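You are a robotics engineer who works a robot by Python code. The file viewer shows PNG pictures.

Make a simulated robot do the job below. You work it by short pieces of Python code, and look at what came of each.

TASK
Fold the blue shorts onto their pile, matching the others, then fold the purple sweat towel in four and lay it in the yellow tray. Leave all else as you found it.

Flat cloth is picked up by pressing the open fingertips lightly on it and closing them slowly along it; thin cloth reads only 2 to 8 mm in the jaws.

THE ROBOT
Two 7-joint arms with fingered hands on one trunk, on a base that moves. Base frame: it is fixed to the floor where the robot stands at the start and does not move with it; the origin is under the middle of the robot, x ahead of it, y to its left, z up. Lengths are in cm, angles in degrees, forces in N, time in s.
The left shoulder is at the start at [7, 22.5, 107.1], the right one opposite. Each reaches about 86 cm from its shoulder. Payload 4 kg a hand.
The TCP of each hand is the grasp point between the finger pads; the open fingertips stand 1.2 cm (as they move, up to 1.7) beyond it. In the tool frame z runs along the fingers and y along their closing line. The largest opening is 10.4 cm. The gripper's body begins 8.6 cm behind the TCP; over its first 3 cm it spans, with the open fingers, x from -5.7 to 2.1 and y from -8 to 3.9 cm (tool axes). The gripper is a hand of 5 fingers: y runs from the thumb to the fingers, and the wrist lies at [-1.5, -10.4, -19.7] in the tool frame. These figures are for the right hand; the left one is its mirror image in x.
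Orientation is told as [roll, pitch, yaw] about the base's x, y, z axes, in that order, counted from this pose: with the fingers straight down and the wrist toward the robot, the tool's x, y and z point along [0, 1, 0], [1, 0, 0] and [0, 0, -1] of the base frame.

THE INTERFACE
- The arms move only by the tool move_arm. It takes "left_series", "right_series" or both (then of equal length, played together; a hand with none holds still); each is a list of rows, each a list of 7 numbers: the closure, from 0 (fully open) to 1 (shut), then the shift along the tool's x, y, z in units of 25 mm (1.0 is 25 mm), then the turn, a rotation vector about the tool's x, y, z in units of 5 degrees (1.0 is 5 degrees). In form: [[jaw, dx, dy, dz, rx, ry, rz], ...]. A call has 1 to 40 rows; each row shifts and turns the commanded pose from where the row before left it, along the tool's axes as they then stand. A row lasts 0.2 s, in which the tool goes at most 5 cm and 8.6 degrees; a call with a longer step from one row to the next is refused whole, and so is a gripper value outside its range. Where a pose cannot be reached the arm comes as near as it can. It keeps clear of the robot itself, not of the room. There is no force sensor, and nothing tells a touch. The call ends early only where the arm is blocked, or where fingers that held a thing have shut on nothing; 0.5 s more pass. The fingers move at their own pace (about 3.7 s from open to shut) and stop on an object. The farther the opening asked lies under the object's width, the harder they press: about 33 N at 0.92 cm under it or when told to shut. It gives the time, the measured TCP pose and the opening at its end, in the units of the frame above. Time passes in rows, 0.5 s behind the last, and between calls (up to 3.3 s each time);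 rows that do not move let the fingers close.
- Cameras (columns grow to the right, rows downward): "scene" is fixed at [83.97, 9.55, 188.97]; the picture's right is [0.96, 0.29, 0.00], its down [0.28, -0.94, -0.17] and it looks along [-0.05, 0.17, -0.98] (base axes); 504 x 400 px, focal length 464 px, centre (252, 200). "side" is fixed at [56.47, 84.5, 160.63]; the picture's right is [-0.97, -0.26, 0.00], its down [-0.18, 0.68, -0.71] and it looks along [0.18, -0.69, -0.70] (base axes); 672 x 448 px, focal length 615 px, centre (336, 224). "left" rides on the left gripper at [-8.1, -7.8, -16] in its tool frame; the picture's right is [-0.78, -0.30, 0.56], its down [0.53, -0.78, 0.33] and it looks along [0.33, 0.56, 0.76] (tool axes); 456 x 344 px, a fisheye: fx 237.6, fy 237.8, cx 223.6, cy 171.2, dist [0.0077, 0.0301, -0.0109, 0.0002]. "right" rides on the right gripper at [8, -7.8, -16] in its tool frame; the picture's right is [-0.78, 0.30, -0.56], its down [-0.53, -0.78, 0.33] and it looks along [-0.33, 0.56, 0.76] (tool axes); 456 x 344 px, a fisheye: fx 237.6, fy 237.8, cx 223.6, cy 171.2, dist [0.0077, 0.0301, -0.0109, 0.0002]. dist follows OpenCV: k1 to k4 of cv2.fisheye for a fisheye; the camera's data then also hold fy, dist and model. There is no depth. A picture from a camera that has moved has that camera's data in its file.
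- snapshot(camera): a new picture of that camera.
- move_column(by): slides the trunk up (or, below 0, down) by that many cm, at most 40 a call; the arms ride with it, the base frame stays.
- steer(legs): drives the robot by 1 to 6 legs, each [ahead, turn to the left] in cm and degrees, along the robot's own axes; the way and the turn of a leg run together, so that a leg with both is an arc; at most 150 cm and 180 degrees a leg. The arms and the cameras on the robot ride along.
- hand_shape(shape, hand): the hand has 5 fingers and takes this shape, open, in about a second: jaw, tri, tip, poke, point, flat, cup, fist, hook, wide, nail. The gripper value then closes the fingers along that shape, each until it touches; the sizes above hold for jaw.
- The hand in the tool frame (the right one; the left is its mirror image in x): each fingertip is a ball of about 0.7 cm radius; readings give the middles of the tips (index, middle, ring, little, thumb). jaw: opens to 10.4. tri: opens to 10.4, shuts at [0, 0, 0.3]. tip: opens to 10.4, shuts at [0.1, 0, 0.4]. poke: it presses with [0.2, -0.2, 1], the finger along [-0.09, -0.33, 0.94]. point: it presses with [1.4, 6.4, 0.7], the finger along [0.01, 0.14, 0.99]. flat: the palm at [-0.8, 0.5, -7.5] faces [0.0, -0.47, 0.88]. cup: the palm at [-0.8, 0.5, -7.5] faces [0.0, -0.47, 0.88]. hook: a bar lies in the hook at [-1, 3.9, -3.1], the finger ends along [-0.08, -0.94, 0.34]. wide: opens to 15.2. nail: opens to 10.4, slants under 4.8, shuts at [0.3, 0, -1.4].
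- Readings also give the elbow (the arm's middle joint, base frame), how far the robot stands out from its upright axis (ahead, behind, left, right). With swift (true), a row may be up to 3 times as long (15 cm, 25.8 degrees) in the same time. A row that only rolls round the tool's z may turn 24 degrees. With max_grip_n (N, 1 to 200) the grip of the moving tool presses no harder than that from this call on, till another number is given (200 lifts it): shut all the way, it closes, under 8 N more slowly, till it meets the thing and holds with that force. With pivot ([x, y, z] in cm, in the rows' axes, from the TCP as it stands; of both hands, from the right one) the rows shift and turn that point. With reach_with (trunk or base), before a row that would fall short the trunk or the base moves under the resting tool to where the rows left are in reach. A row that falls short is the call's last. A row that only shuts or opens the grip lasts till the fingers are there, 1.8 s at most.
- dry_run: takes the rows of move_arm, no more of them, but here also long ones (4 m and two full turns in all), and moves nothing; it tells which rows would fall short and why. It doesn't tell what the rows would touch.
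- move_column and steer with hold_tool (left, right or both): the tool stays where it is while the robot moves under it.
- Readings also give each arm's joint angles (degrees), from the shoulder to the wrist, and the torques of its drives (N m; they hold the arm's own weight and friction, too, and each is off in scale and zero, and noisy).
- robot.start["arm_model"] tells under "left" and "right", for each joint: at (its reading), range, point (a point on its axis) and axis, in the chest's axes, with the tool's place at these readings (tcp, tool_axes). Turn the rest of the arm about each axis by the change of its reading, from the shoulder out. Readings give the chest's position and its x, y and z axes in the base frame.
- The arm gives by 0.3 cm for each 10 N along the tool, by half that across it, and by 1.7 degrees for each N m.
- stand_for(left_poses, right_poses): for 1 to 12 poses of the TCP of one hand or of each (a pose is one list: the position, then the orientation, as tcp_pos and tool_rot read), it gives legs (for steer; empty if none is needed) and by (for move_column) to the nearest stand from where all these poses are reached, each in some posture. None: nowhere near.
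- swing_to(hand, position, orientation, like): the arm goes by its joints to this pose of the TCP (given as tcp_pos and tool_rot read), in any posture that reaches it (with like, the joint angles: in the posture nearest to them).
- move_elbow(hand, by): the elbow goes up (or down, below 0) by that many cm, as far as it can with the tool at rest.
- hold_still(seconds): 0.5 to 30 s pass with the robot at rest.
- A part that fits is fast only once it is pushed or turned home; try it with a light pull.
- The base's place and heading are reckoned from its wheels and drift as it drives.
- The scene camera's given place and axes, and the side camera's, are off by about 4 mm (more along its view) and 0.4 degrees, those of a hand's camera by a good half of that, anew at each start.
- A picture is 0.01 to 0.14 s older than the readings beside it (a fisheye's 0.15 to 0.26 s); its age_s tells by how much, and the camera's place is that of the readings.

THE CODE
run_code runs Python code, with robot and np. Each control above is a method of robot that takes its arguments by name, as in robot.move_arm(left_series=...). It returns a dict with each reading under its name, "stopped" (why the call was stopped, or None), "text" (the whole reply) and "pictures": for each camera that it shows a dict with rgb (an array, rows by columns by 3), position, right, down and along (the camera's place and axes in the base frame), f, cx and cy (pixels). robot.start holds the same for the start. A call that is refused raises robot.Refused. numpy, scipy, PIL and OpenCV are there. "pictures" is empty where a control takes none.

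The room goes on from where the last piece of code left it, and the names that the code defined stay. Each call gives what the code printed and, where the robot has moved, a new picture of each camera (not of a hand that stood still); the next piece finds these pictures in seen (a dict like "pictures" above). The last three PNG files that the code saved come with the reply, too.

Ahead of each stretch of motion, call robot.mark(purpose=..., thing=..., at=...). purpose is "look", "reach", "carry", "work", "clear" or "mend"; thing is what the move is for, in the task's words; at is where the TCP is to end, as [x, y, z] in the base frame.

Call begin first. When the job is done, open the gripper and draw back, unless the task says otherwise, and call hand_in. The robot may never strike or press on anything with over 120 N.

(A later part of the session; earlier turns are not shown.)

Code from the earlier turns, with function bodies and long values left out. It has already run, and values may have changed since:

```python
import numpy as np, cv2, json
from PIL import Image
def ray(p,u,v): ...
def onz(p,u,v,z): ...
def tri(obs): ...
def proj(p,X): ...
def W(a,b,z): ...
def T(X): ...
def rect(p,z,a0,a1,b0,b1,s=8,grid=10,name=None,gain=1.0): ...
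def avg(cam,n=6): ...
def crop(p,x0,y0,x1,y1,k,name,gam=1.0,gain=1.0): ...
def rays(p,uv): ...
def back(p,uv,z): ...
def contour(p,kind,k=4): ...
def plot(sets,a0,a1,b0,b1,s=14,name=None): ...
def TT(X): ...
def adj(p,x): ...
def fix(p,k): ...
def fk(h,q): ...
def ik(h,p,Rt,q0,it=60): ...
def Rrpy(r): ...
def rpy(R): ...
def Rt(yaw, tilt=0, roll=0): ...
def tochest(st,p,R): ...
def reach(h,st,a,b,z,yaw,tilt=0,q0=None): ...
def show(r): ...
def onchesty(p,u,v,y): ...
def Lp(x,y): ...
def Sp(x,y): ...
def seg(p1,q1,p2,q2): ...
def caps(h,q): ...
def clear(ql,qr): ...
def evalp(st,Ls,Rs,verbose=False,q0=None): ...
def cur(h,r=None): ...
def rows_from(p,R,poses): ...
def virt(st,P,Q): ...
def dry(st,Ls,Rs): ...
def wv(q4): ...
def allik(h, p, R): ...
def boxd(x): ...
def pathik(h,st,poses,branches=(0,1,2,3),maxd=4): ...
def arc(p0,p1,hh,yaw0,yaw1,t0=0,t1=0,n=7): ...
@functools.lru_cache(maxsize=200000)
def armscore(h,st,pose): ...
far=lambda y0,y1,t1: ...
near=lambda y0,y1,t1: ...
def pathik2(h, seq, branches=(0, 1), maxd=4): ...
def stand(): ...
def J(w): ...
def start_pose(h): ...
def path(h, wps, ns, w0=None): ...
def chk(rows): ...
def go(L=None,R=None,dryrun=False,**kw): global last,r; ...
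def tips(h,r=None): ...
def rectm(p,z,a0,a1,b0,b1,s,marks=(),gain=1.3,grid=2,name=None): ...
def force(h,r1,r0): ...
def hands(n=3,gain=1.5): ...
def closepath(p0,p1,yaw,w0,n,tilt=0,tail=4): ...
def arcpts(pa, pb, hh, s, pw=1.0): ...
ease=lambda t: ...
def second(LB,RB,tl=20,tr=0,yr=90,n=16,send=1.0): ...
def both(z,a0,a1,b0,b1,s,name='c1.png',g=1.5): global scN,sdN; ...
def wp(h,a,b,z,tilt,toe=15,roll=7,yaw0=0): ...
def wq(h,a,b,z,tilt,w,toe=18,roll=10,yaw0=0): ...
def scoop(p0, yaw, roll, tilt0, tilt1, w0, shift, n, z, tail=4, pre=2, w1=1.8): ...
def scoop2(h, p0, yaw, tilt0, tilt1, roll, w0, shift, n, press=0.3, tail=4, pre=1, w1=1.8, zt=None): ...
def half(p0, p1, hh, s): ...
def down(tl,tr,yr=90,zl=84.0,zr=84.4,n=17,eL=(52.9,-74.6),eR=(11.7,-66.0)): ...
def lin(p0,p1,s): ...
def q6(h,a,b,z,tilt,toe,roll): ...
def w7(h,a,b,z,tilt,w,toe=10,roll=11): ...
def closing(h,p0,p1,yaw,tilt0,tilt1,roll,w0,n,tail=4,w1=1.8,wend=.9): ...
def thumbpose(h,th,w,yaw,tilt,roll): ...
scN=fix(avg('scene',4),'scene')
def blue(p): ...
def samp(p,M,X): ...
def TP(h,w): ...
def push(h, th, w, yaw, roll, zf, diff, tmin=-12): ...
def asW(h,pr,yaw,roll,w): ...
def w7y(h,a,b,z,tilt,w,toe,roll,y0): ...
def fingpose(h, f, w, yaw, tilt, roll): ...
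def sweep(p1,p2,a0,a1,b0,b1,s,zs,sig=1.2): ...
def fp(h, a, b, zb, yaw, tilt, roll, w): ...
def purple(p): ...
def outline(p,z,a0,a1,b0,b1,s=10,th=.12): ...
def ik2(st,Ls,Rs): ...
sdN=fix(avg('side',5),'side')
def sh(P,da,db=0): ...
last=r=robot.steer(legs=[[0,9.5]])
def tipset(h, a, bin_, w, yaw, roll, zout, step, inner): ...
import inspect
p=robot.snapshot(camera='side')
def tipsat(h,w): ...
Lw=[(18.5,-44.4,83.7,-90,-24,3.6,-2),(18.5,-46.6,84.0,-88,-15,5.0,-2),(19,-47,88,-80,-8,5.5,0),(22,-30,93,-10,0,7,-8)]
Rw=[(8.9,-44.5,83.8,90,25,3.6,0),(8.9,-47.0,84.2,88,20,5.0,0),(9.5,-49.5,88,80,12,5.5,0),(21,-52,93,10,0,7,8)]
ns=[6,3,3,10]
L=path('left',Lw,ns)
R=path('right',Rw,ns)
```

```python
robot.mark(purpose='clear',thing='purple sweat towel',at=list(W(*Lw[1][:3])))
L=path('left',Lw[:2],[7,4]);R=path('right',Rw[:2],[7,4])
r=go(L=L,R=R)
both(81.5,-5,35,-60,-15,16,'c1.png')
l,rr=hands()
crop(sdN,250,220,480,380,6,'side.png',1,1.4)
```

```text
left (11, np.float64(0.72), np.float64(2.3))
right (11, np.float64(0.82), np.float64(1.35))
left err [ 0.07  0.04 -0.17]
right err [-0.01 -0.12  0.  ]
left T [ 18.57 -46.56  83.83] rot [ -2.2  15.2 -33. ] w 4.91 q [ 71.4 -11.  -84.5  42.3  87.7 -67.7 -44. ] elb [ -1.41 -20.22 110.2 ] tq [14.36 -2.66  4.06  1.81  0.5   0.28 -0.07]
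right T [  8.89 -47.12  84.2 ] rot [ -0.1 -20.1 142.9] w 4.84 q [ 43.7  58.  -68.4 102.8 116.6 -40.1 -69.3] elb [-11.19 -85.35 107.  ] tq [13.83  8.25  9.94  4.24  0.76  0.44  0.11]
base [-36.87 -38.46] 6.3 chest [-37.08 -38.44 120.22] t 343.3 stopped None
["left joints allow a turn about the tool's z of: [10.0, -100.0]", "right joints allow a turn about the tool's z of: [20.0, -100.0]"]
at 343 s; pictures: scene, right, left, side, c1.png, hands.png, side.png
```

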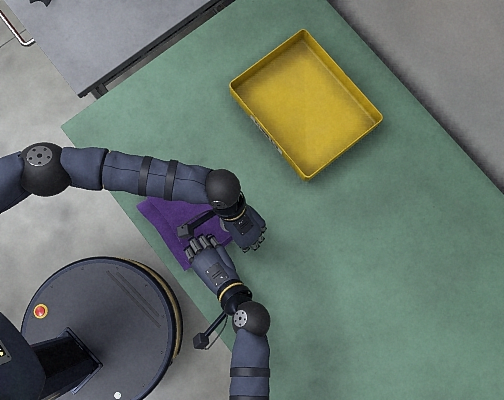

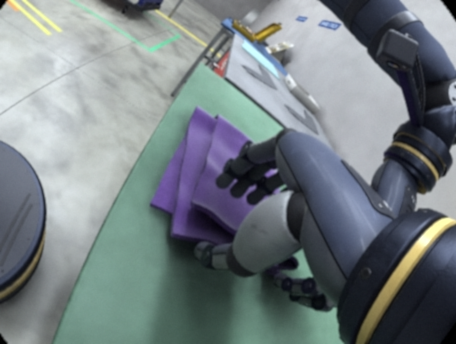

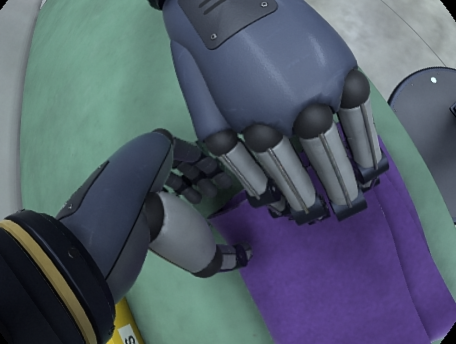

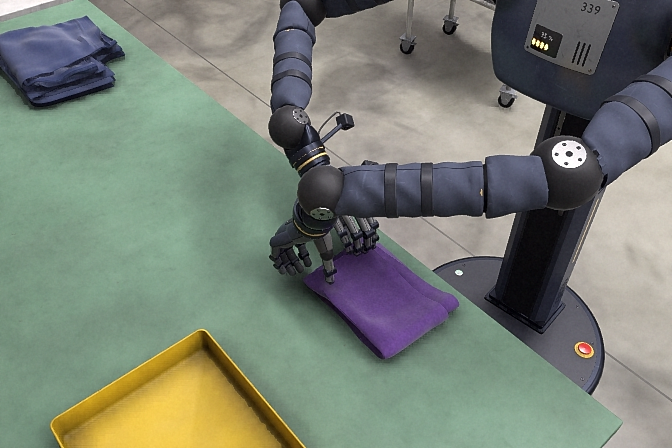

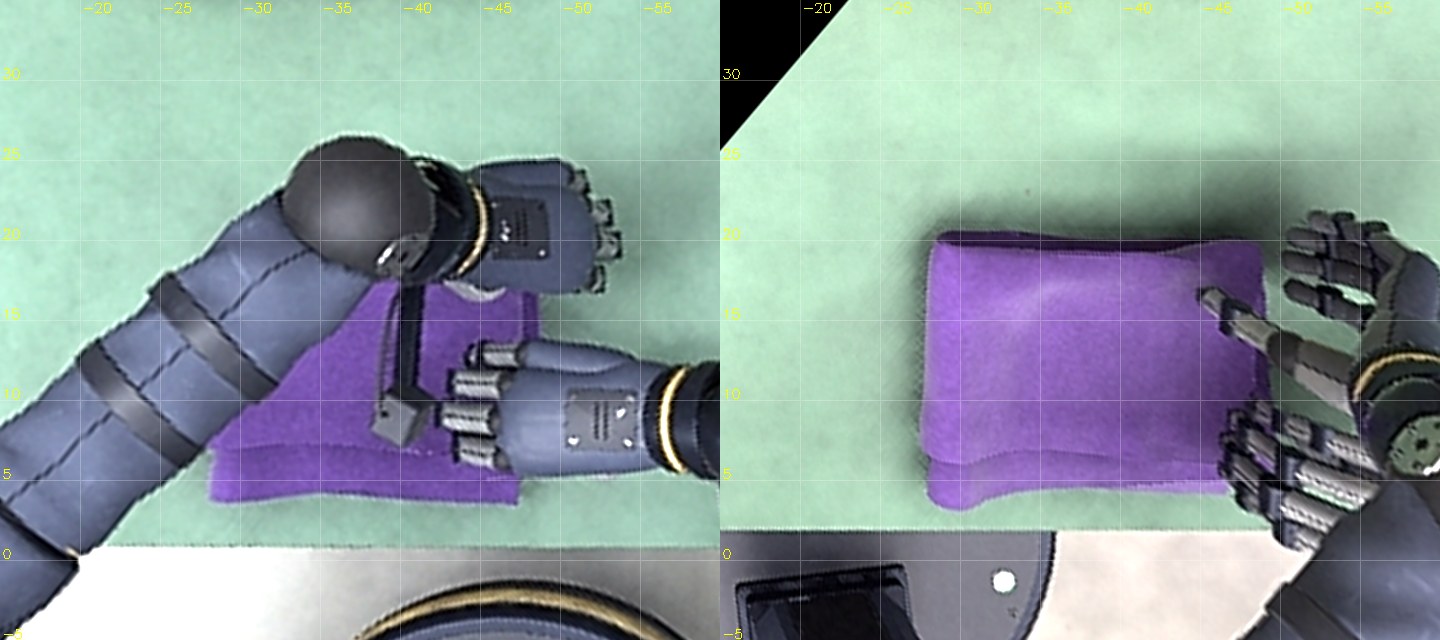

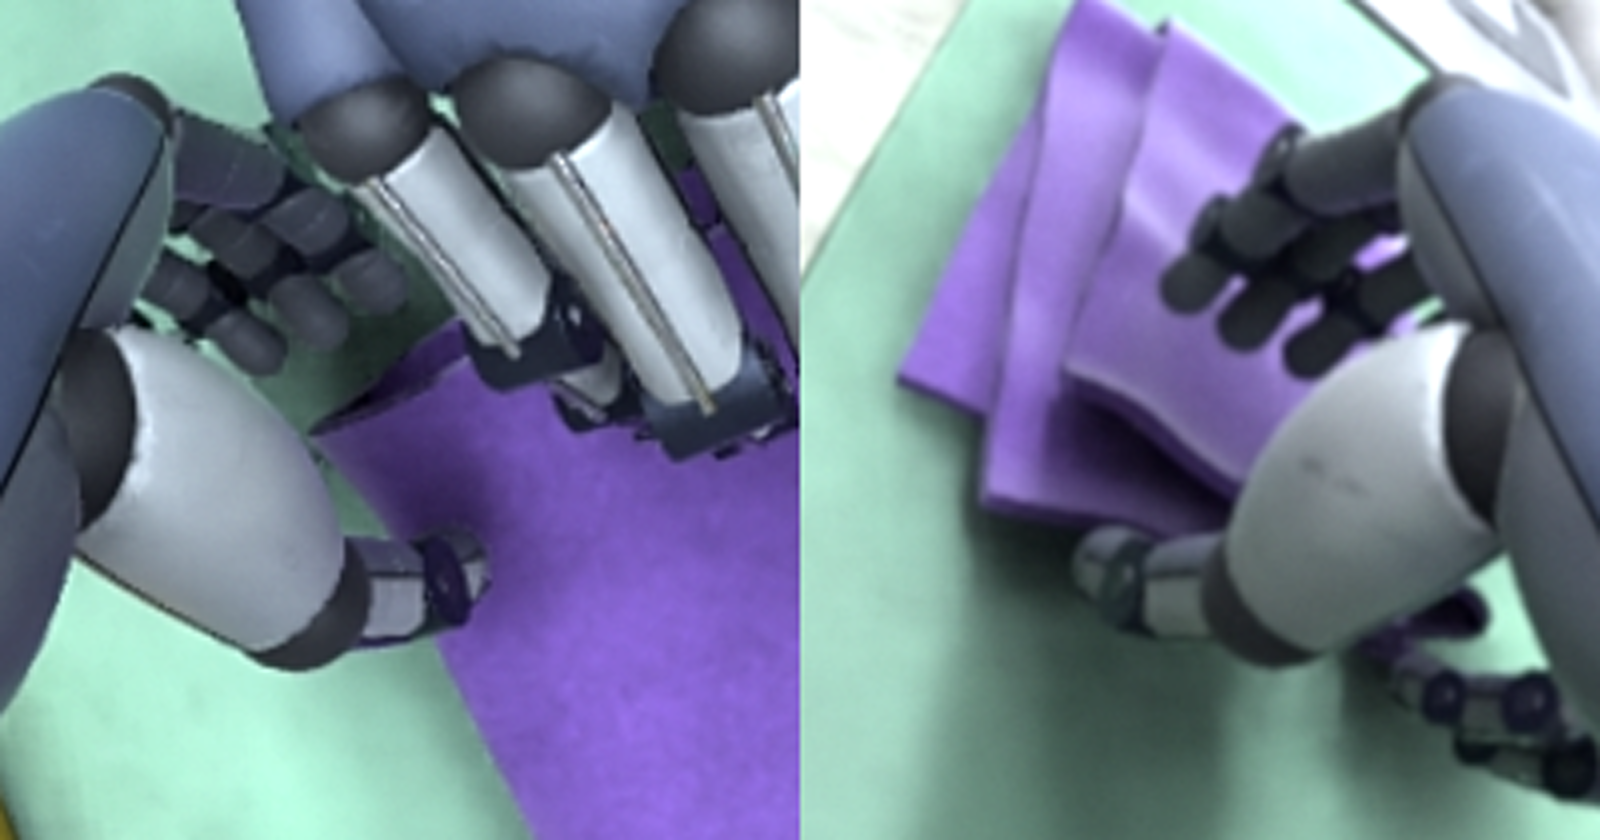

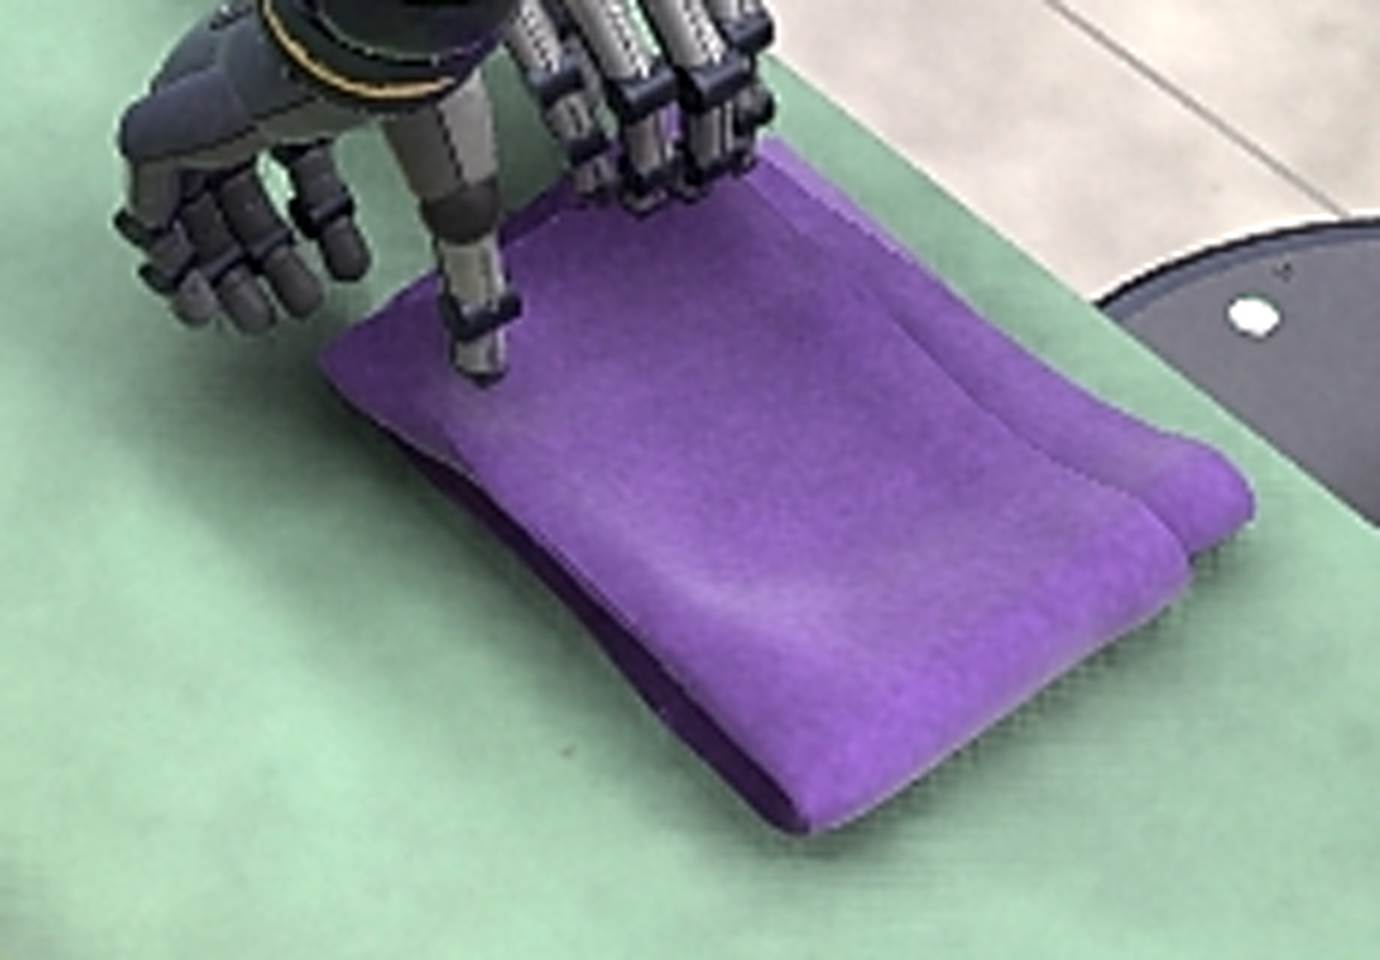

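```python
Lw=[(19,-46.5,88,-78,-8,5.5,0),(20,-29,91,-8,-4,7.5,-9)]
Rw=[(9.5,-49.5,88,78,12,5.5,0),(20,-49.5,91,8,-4,7.5,9)]
ns=[3,10]
L=path('left',Lw,ns);R=path('right',Rw,ns)
d=go(L=L,R=R,dryrun=True)
```

```text
left (13, np.float64(2.97), np.float64(7.15))
right (13, np.float64(1.81), np.float64(7.15))
every row is in reach
at 343 s; pictures: scene, side
```

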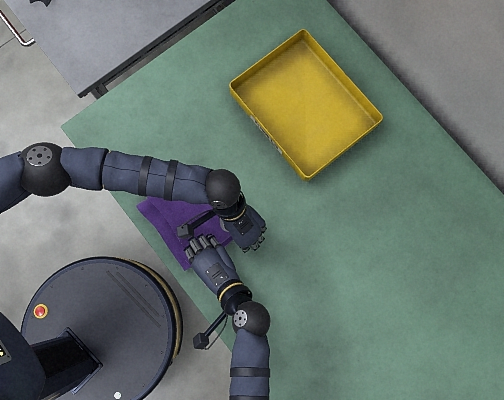

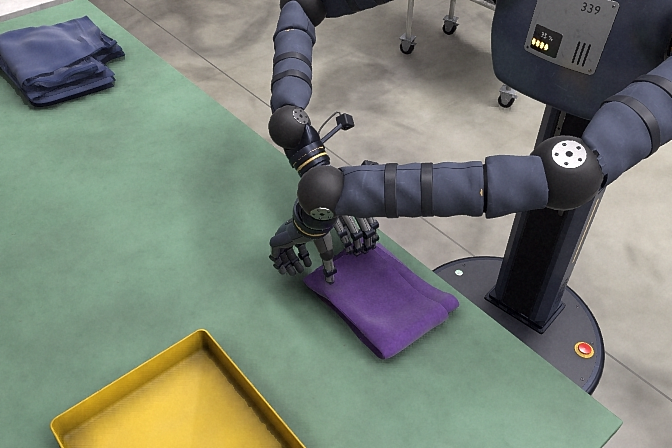

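```python
Lw=[(19,-45.5,88,-78,-8,5.5,0),(20,-34.5,90.5,-45,-5,6.5,-4),(20,-29,91,-8,-4,7.5,-9)]
Rw=[(9.3,-49.5,88,78,12,5.5,0),(13,-51,90.5,45,4,6.5,4),(20,-49,91,8,-4,7.5,9)]
ns=[3,5,5]
L=path('left',Lw,ns);R=path('right',Rw,ns)
d=go(L=L,R=R,dryrun=True)
if 'every row' in d['text']:
    robot.mark(purpose='reach',thing='purple sweat towel',at=list(W(*Lw[-1][:3])))
    r=go(L=L,R=R)
    both(81.2,-5,35,-60,-15,16,'c1.png')
    l,rr=hands()
    crop(sdN,250,220,480,380,6,'side.png',1,1.4)
```

```text
left (13, np.float64(2.82), np.float64(7.54))
right (13, np.float64(1.84), np.float64(7.63))
every row is in reach
left (13, np.float64(2.82), np.float64(7.54))
right (13, np.float64(1.84), np.float64(7.63))
left err [ 0.09 -0.05 -0.1 ]
right err [ 0.01 -0.12 -0.04]
left T [ 20.09 -29.05  90.9 ] rot [-8.8  4.2 47.1] w 7.28 q [ 72.2  29.5 -82.5  95.4  52.2 -63.9  59.1] elb [ -5.92   2.22 111.4 ] tq [13.97  0.06  5.51  1.85 -0.49  0.28 -0.07]
right T [ 20.01 -49.12  90.96] rot [ 8.9  4.2 62.8] w 7.59 q [ 60.8  48.5 -69.5 108.1  48.2 -68.8  61. ] elb [ -4.61 -81.15 109.6 ] tq [16.57  4.78 10.43  2.95 -0.32  0.49 -0.12]
base [-36.87 -38.46] 6.3 chest [-37.1  -38.47 120.28] t 346.5 stopped None
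["left joints allow a turn about the tool's z of: [120.0, -140.0]", "right joints allow a turn about the tool's z of: [130.0, -200.0]"]
at 347 s; pictures: scene, right, left, side, c1.png, hands.png, side.png
```

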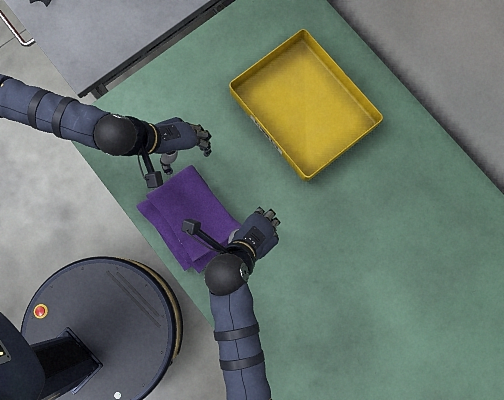

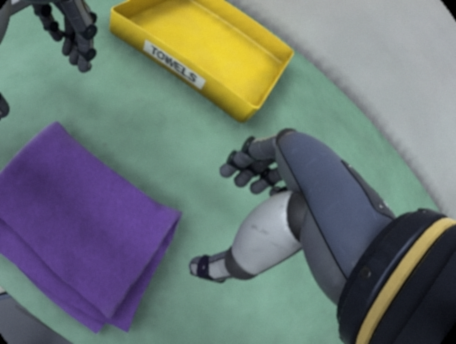

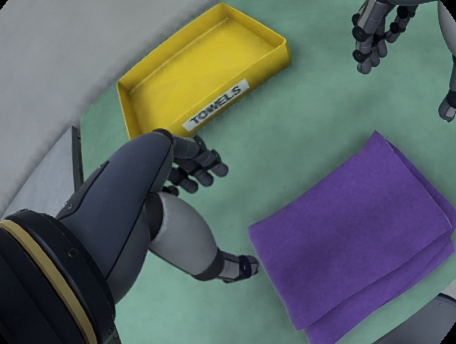

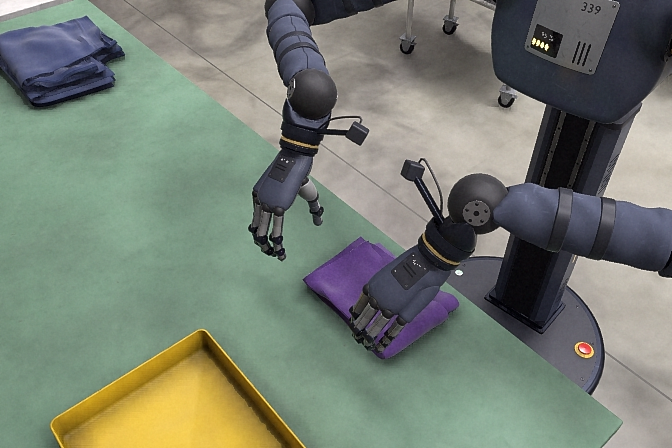

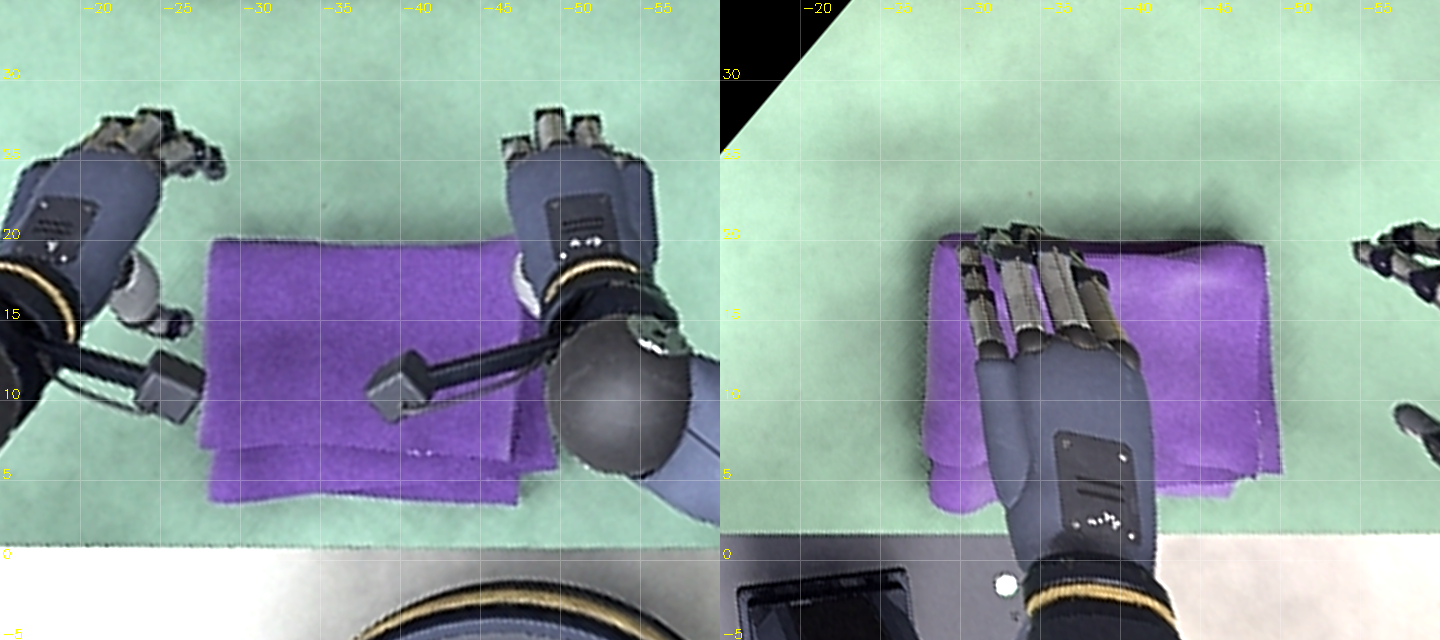

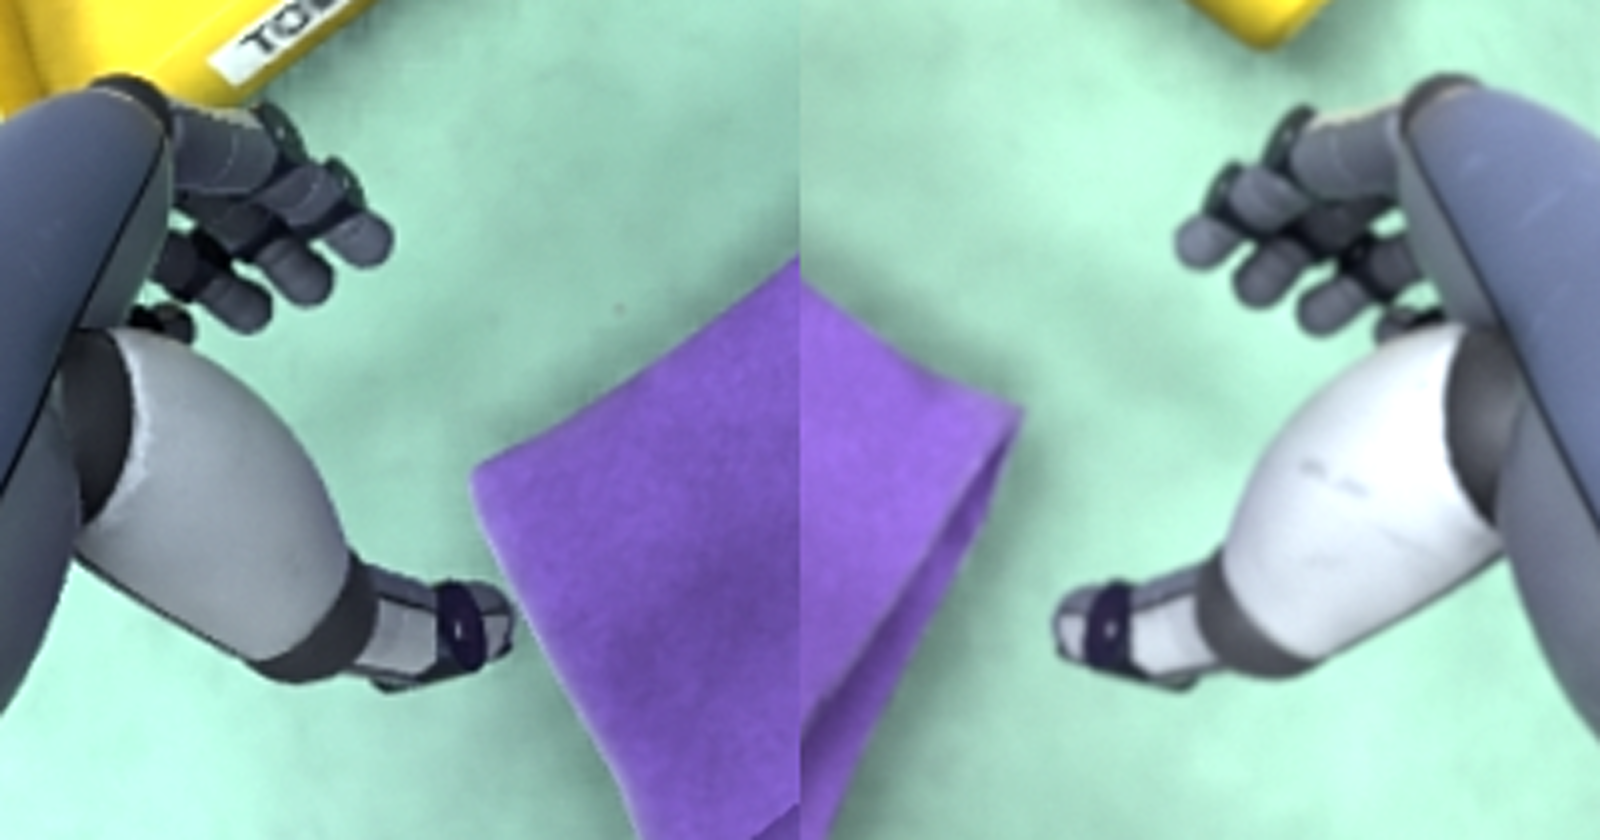

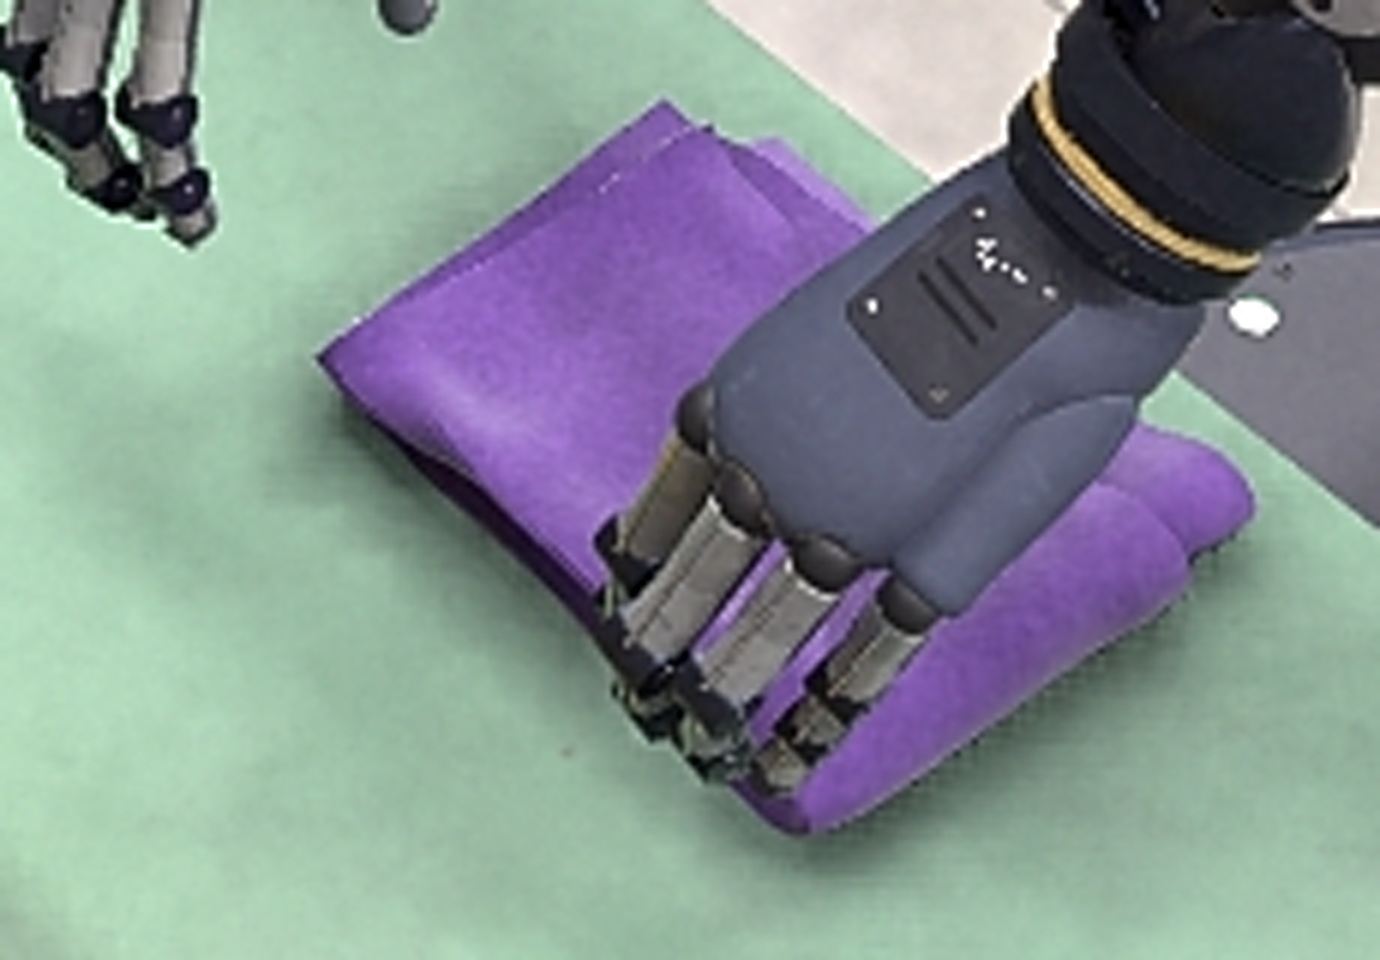

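```python
i1=rect(l,81.2,-2,28,-55,-22,22,grid=5,gain=1.7);i2=rect(rr,81.2,-2,28,-55,-22,22,grid=5,gain=1.5)
Image.fromarray(np.hstack([i1,i2])).save('c1.png')
i1=rect(l,84.7,30,70,-55,-12,16,grid=5,gain=1.4);i2=rect(rr,84.7,30,70,-55,-12,16,grid=5,gain=1.2)
Image.fromarray(np.hstack([i1,i2])).save('c2.png')
for p in (l,rr,scN): print(outline(p,81.2,-2,28,-55,-22)[:2])
```

```text
({'nearL': array([  5.6, -27.4]), 'farL': array([ 21., -28.]), 'farR': array([ 21.2, -48. ]), 'nearR': array([  4.6, -46. ])}, np.float64(339.91999999999996))
({'nearL': array([  5.2, -32.6]), 'farL': array([ 20.8, -27.8]), 'farR': array([ 21.2, -47.2]), 'nearR': array([  6.2, -49. ])}, np.float64(320.41999999999996))
({'nearL': array([  3.9, -28.2]), 'farL': array([ 19.8, -28.6]), 'farR': array([ 16.4, -51.2]), 'nearR': array([  5.6, -49.4])}, np.float64(317.54))
at 347 s; pictures: c1.png, c2.png
```

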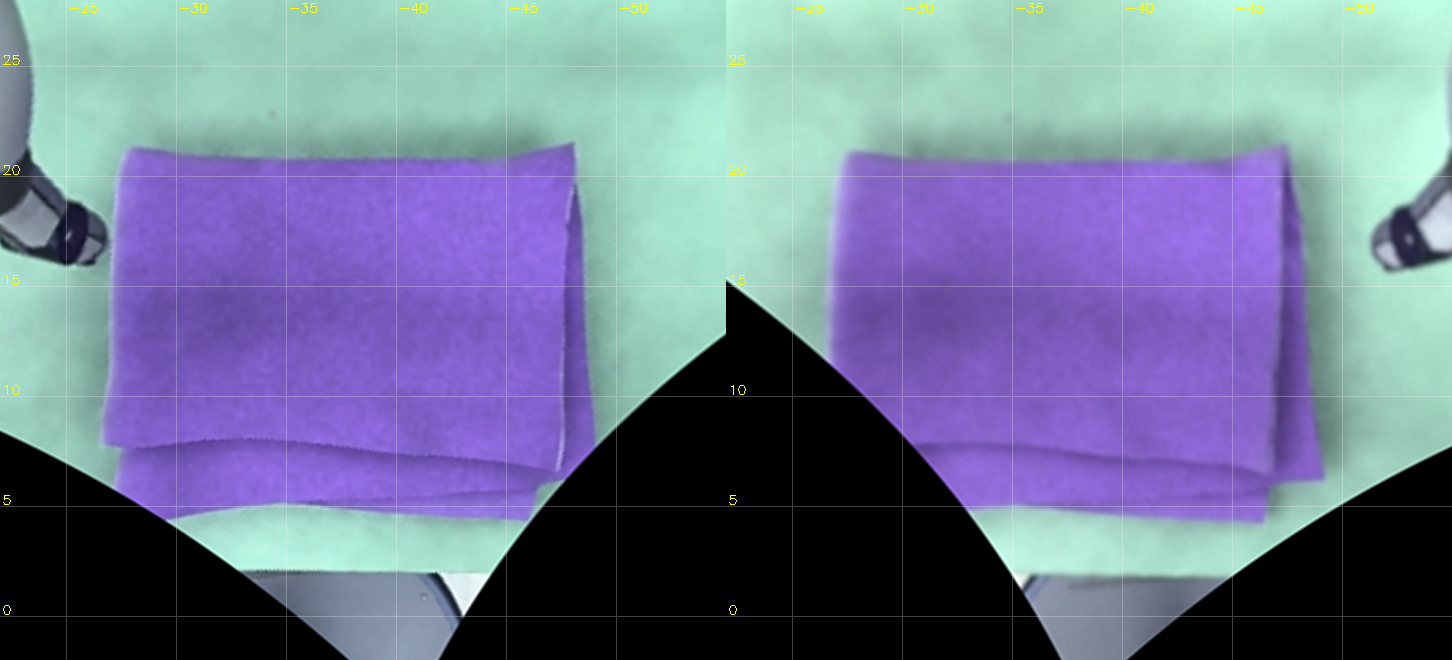

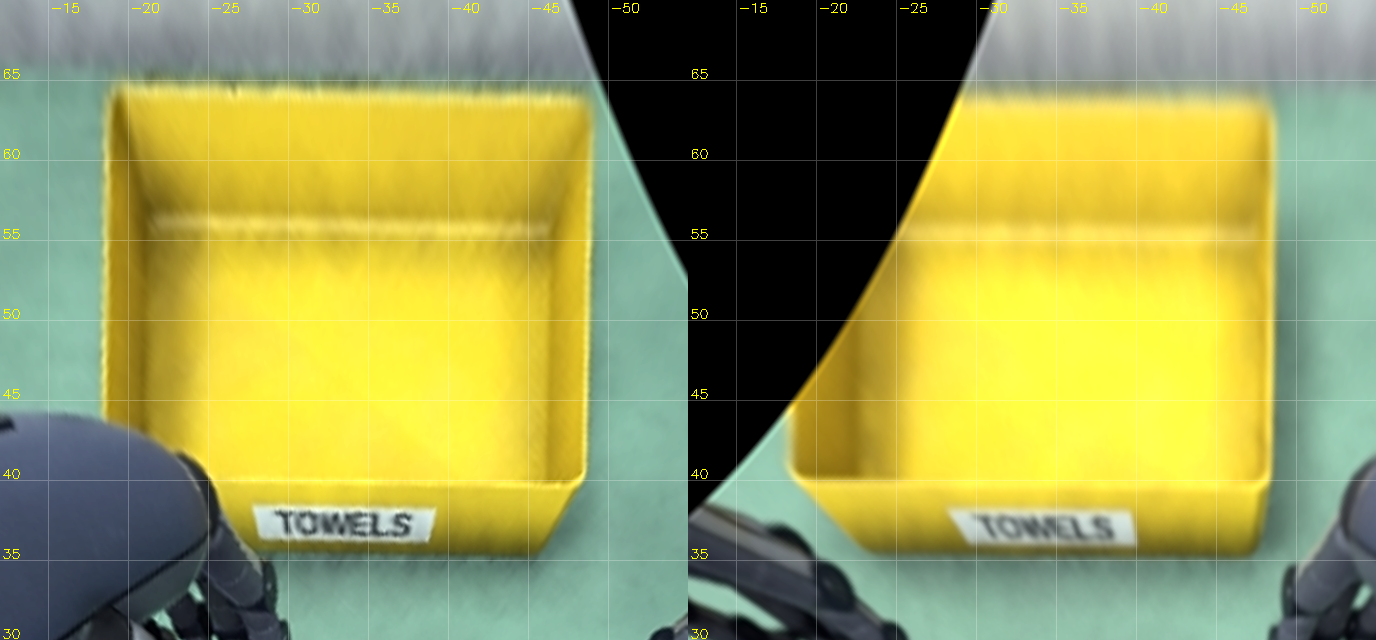

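```python
toe,rol=8,10
G={'left':dict(th=(15.2,-30.3),yaw=-toe,roll=-rol),'right':dict(th=(15.2,-44.7),yaw=toe,roll=rol)}
w0=5.8
def gp(h,w,zf,diff): g=G[h];return push(h,g['th'],w,g['yaw'],g['roll'],zf,diff,-20)
hov={h:asW(h,gp(h,w0,80.9,1.0),G[h]['yaw'],G[h]['roll'],w0) for h in G}
for h in G: print(h,np.round(hov[h],2),tipsat(h,hov[h]).round(2).tolist())
def up(w,dz,da=0): return (w[0]+da,w[1],w[2]+dz)+tuple(w[3:])
L=path('left',[up(hov['left'],2.5,.3),hov['left']],[4,4]);R=path('right',[up(hov['right'],2.5,.3),hov['right']],[4,4])
ws=np.arange(w0,0.9,-.45)
L2=L+[gp('left',w,80.02,1.0)+(J(w),) for w in ws];R2=R+[gp('right',w,80.02,1.0)+(J(w),) for w in ws]
d=go(L=L2,R=R2,dryrun=True)
for h in G: print(h,np.round(asW(h,gp(h,1.0,80.02,1.0),G[h]['yaw'],G[h]['roll'],1.0),2))
```

```text
left [ 18.9  -30.77  82.53  -8.    -5.4    5.8  -10.  ] [[22.44, -31.96, 81.87], [22.65, -30.27, 81.6], [22.9, -28.62, 81.71], [15.2, -30.3, 82.61]]
right [ 18.9  -44.23  82.53   8.    -5.4    5.8   10.  ] [[22.44, -43.04, 81.87], [22.65, -44.73, 81.6], [22.9, -46.38, 81.71], [15.2, -44.7, 82.61]]
left (19, np.float64(1.97), np.float64(1.9))
right (19, np.float64(2.55), np.float64(1.9))
every row is in reach
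left [ 16.54 -30.44  81.64  -8.   -15.5    1.   -10.  ]
right [ 16.54 -44.56  81.64   8.   -15.5    1.    10.  ]
at 347 s; pictures: scene, side
```

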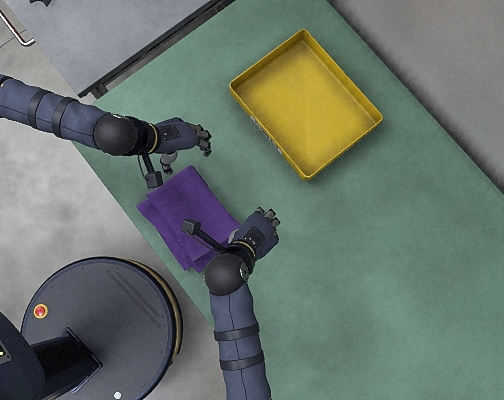

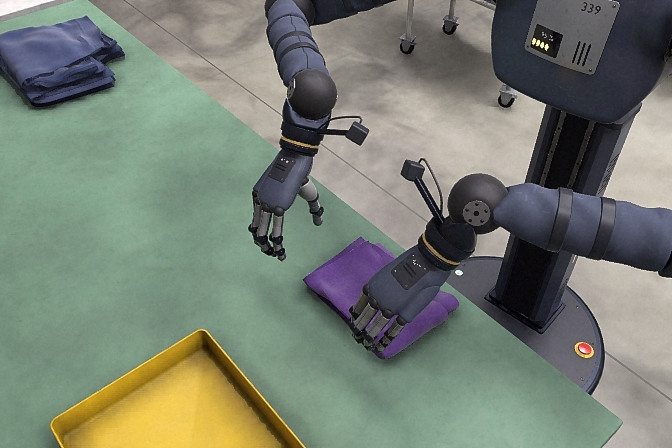

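```python
G={'left':dict(th=(15.2,-30.6),yaw=-toe,roll=-rol),'right':dict(th=(15.2,-44.6),yaw=toe,roll=rol)}
hov={h:asW(h,gp(h,w0,80.7,1.0),G[h]['yaw'],G[h]['roll'],w0) for h in G}
L=path('left',[up(hov['left'],2.5,.3),hov['left']],[4,4]);R=path('right',[up(hov['right'],2.5,.3),hov['right']],[4,4])
robot.mark(purpose='reach',thing='purple sweat towel',at=list(W(*hov['left'][:3])))
r0=go(L=L,R=R)
print(tips('left'));print(tips('right'))
l,rr=hands()
sdN=fix(avg('side',3),'side');crop(sdN,250,220,480,380,6,'side.png',1,1.4)
```

```text
left (8, np.float64(2.08), np.float64(0.43))
right (8, np.float64(2.63), np.float64(0.43))
left err [ 0.06 -0.02 -0.11]
right err [ 0.   -0.1  -0.03]
left T [ 18.96 -31.09  82.22] rot [-9.8  5.4 47. ] w 5.76 q [ 64.5  25.7 -86.3  89.7  44.7 -56.9  62.1] elb [ -6.44   0.15 107.1 ] tq [13.14  0.04  4.81  2.47 -0.31  0.25 -0.04]
right T [ 18.9  -44.23  82.3 ] rot [10.1  5.5 63.1] w 5.79 q [ 54.1  40.1 -74.4 101.   38.4 -62.9  66.5] elb [ -3.94 -77.39 105.1 ] tq [15.93  4.12 10.17  3.93 -0.08  0.25 -0.06]
base [-36.87 -38.46] 6.3 chest [-37.1  -38.42 120.21] t 348.6 stopped None
["left joints allow a turn about the tool's z of: [110.0, -120.0]", "right joints allow a turn about the tool's z of: [140.0, -190.0]"]
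[[ 22.4  -32.27  81.61]
 [ 22.6  -30.57  81.27]
 [ 22.99 -28.83  81.31]
 [ 23.49 -27.26  82.29]
 [ 15.35 -30.67  82.21]]
[[ 22.36 -43.1   81.64]
 [ 22.51 -44.72  81.32]
 [ 22.82 -46.36  81.49]
 [ 23.31 -48.05  82.4 ]
 [ 15.28 -44.65  82.31]]
at 349 s; pictures: scene, right, left, side, hands.png, side.png
```

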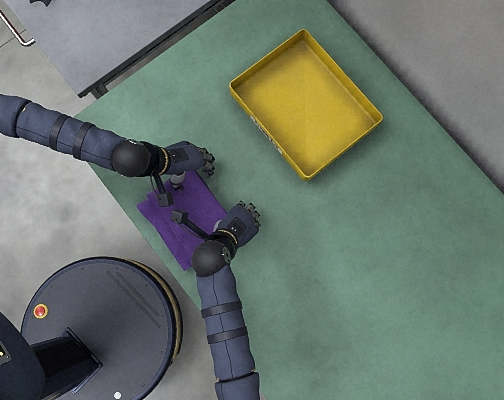

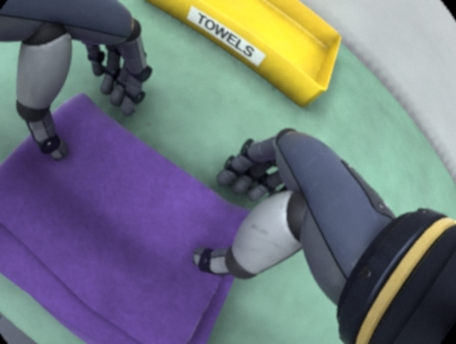

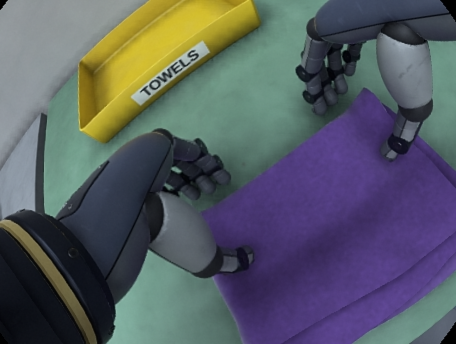

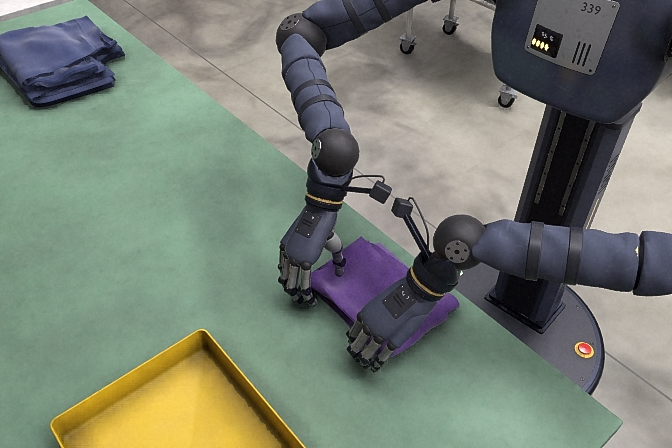

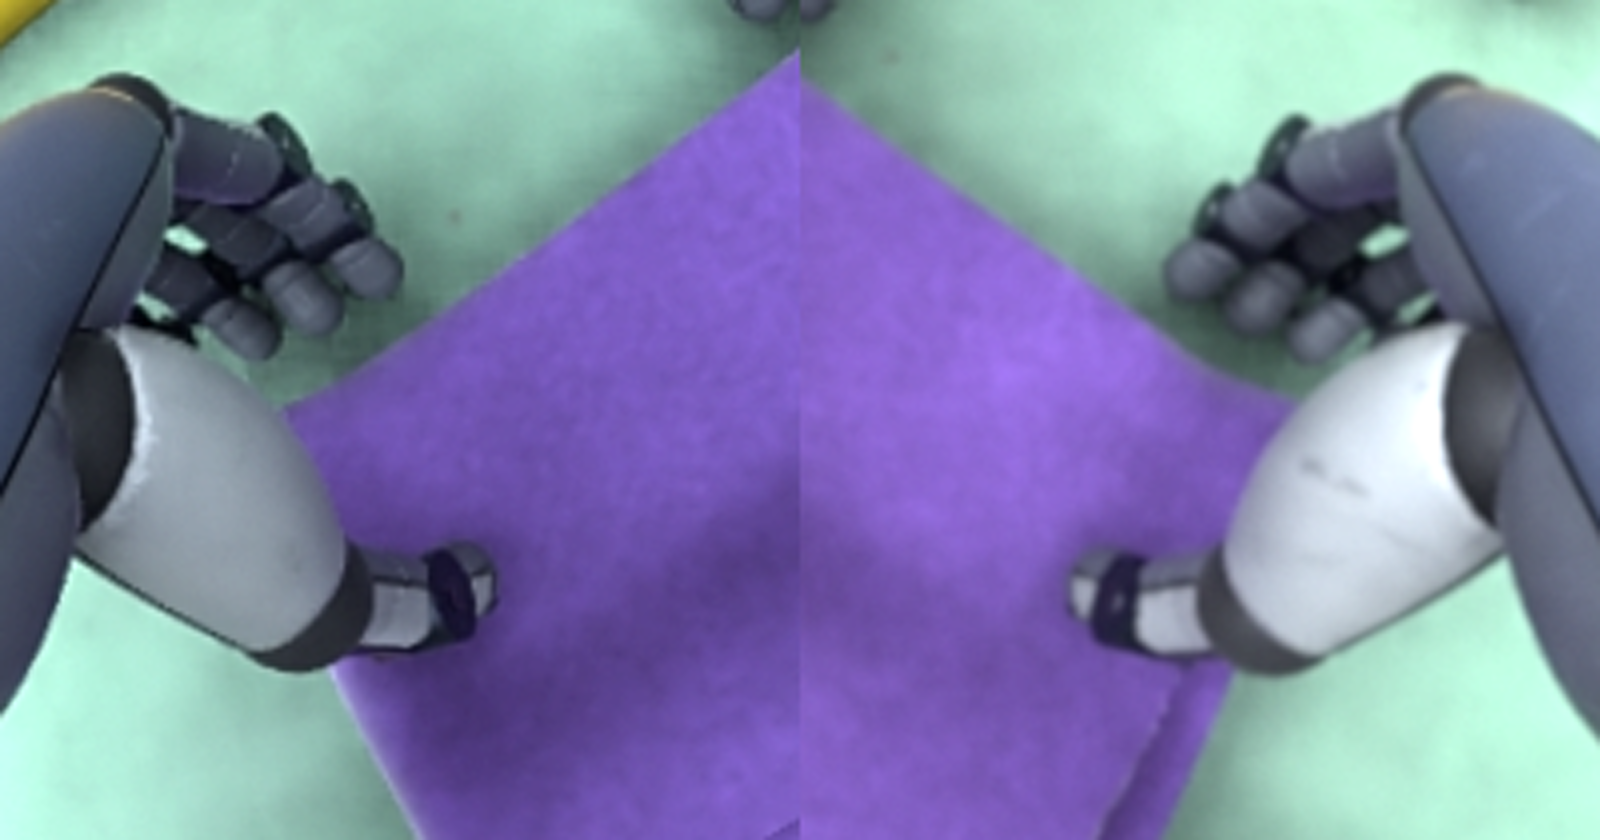

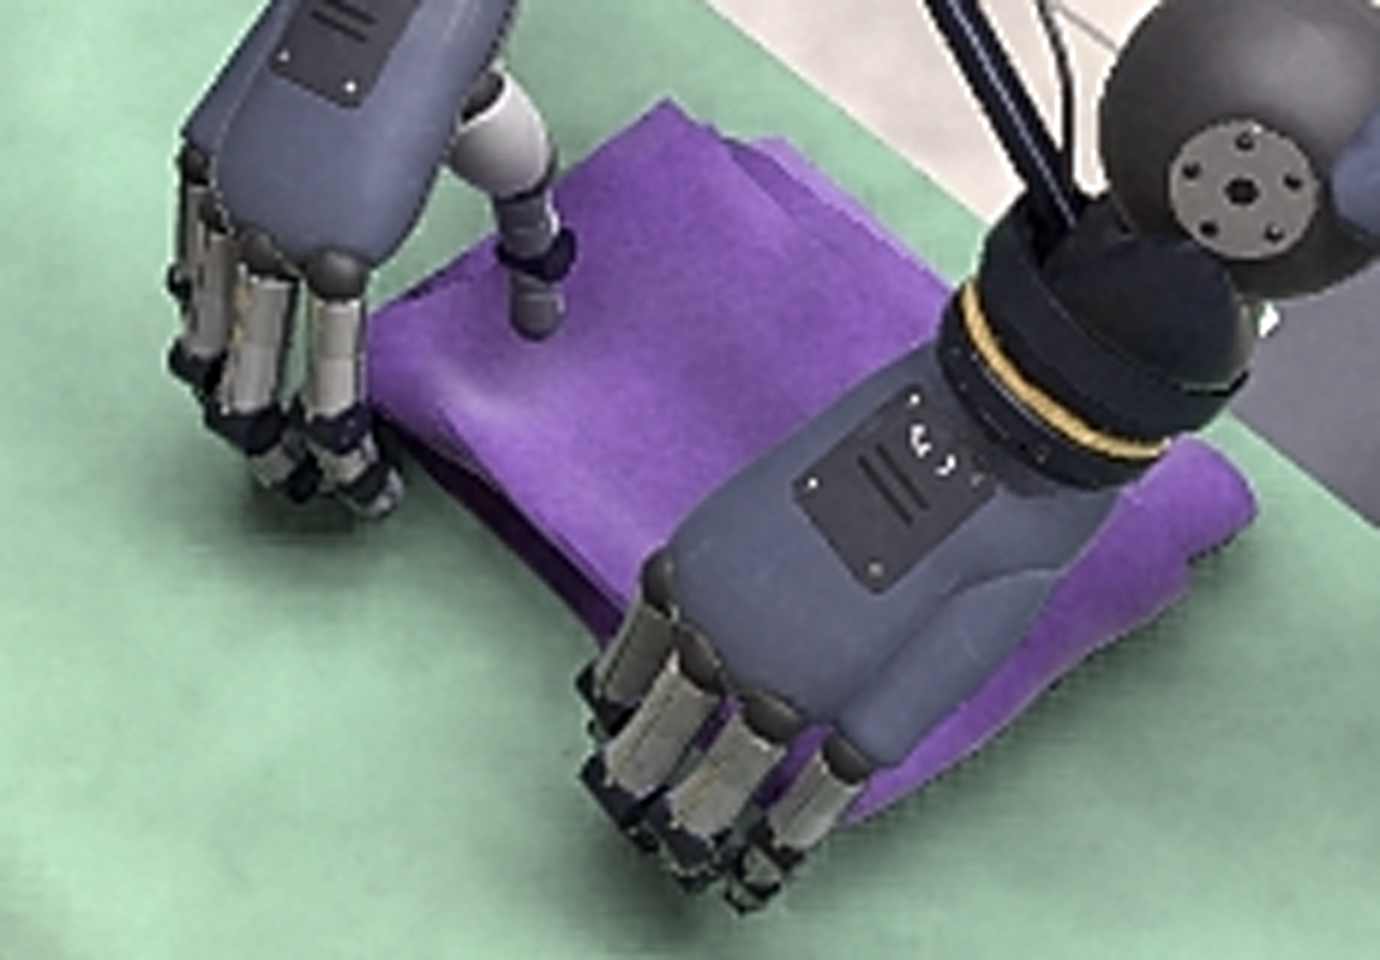

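```python
zf={'left':80.12,'right':80.07}
robot.mark(purpose='reach',thing='purple sweat towel',at=list(gp('left',3.0,zf['left'],1.0)[0]))
P={}
for h in G:
    P[h]=[gp(h,w0,zf[h]+.25,1.0)+(J(w0),),gp(h,w0,zf[h],1.0)+(J(w0),),gp(h,w0,zf[h],1.0)+(J(w0),)]+[gp(h,w,zf[h],1.0)+(J(w),) for w in np.arange(w0-.4,2.9,-.4)]
r=go(L=P['left'],R=P['right'])
for h in G: print(h,force(h,last,r0));print(tips(h))
l,rr=hands()
sdN=fix(avg('side',3),'side');crop(sdN,250,220,480,380,6,'side.png',1,1.4)
```

```text
left (10, np.float64(0.33), np.float64(0.7))
right (10, np.float64(0.38), np.float64(0.7))
left err [ 0.14 -0.03  0.16]
right err [0.07 0.03 0.17]
left T [ 17.66 -30.91  81.91] rot [-9.9  8.7 47.1] w 2.6 q [ 65.2  25.9 -87.3  90.   48.2 -58.4  61.7] elb [ -6.36   0.21 107.5 ] tq [11.31  0.33  3.68  1.69 -0.13 -0.12 -0.16]
right T [ 17.59 -44.29  81.87] rot [10.1  8.5 63.3] w 2.2 q [ 53.8  40.  -74.4 101.3  40.9 -64.5  65.8] elb [ -3.99 -77.31 105.1 ] tq [14.17  3.53  6.97  2.96  0.24 -0.23 -0.23]
base [-36.86 -38.47] 6.3 chest [-37.13 -38.42 120.3 ] t 351.1 stopped None
["left joints allow a turn about the tool's z of: [110.0, -120.0]", "right joints allow a turn about the tool's z of: [140.0, -190.0]"]
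left [-0.58  0.23  4.  ]
[[ 19.22 -31.76  81.42]
 [ 19.69 -30.23  81.11]
 [ 19.52 -28.39  81.24]
 [ 19.97 -26.76  82.08]
 [ 16.24 -30.98  82.12]]
right [-0.73 -1.43  6.38]
[[ 18.97 -43.63  81.43]
 [ 19.48 -45.08  81.12]
 [ 19.3  -46.81  81.16]
 [ 19.8  -48.43  82.09]
 [ 16.42 -44.21  81.96]]
at 351 s; pictures: scene, right, left, side, hands.png, side.png
```

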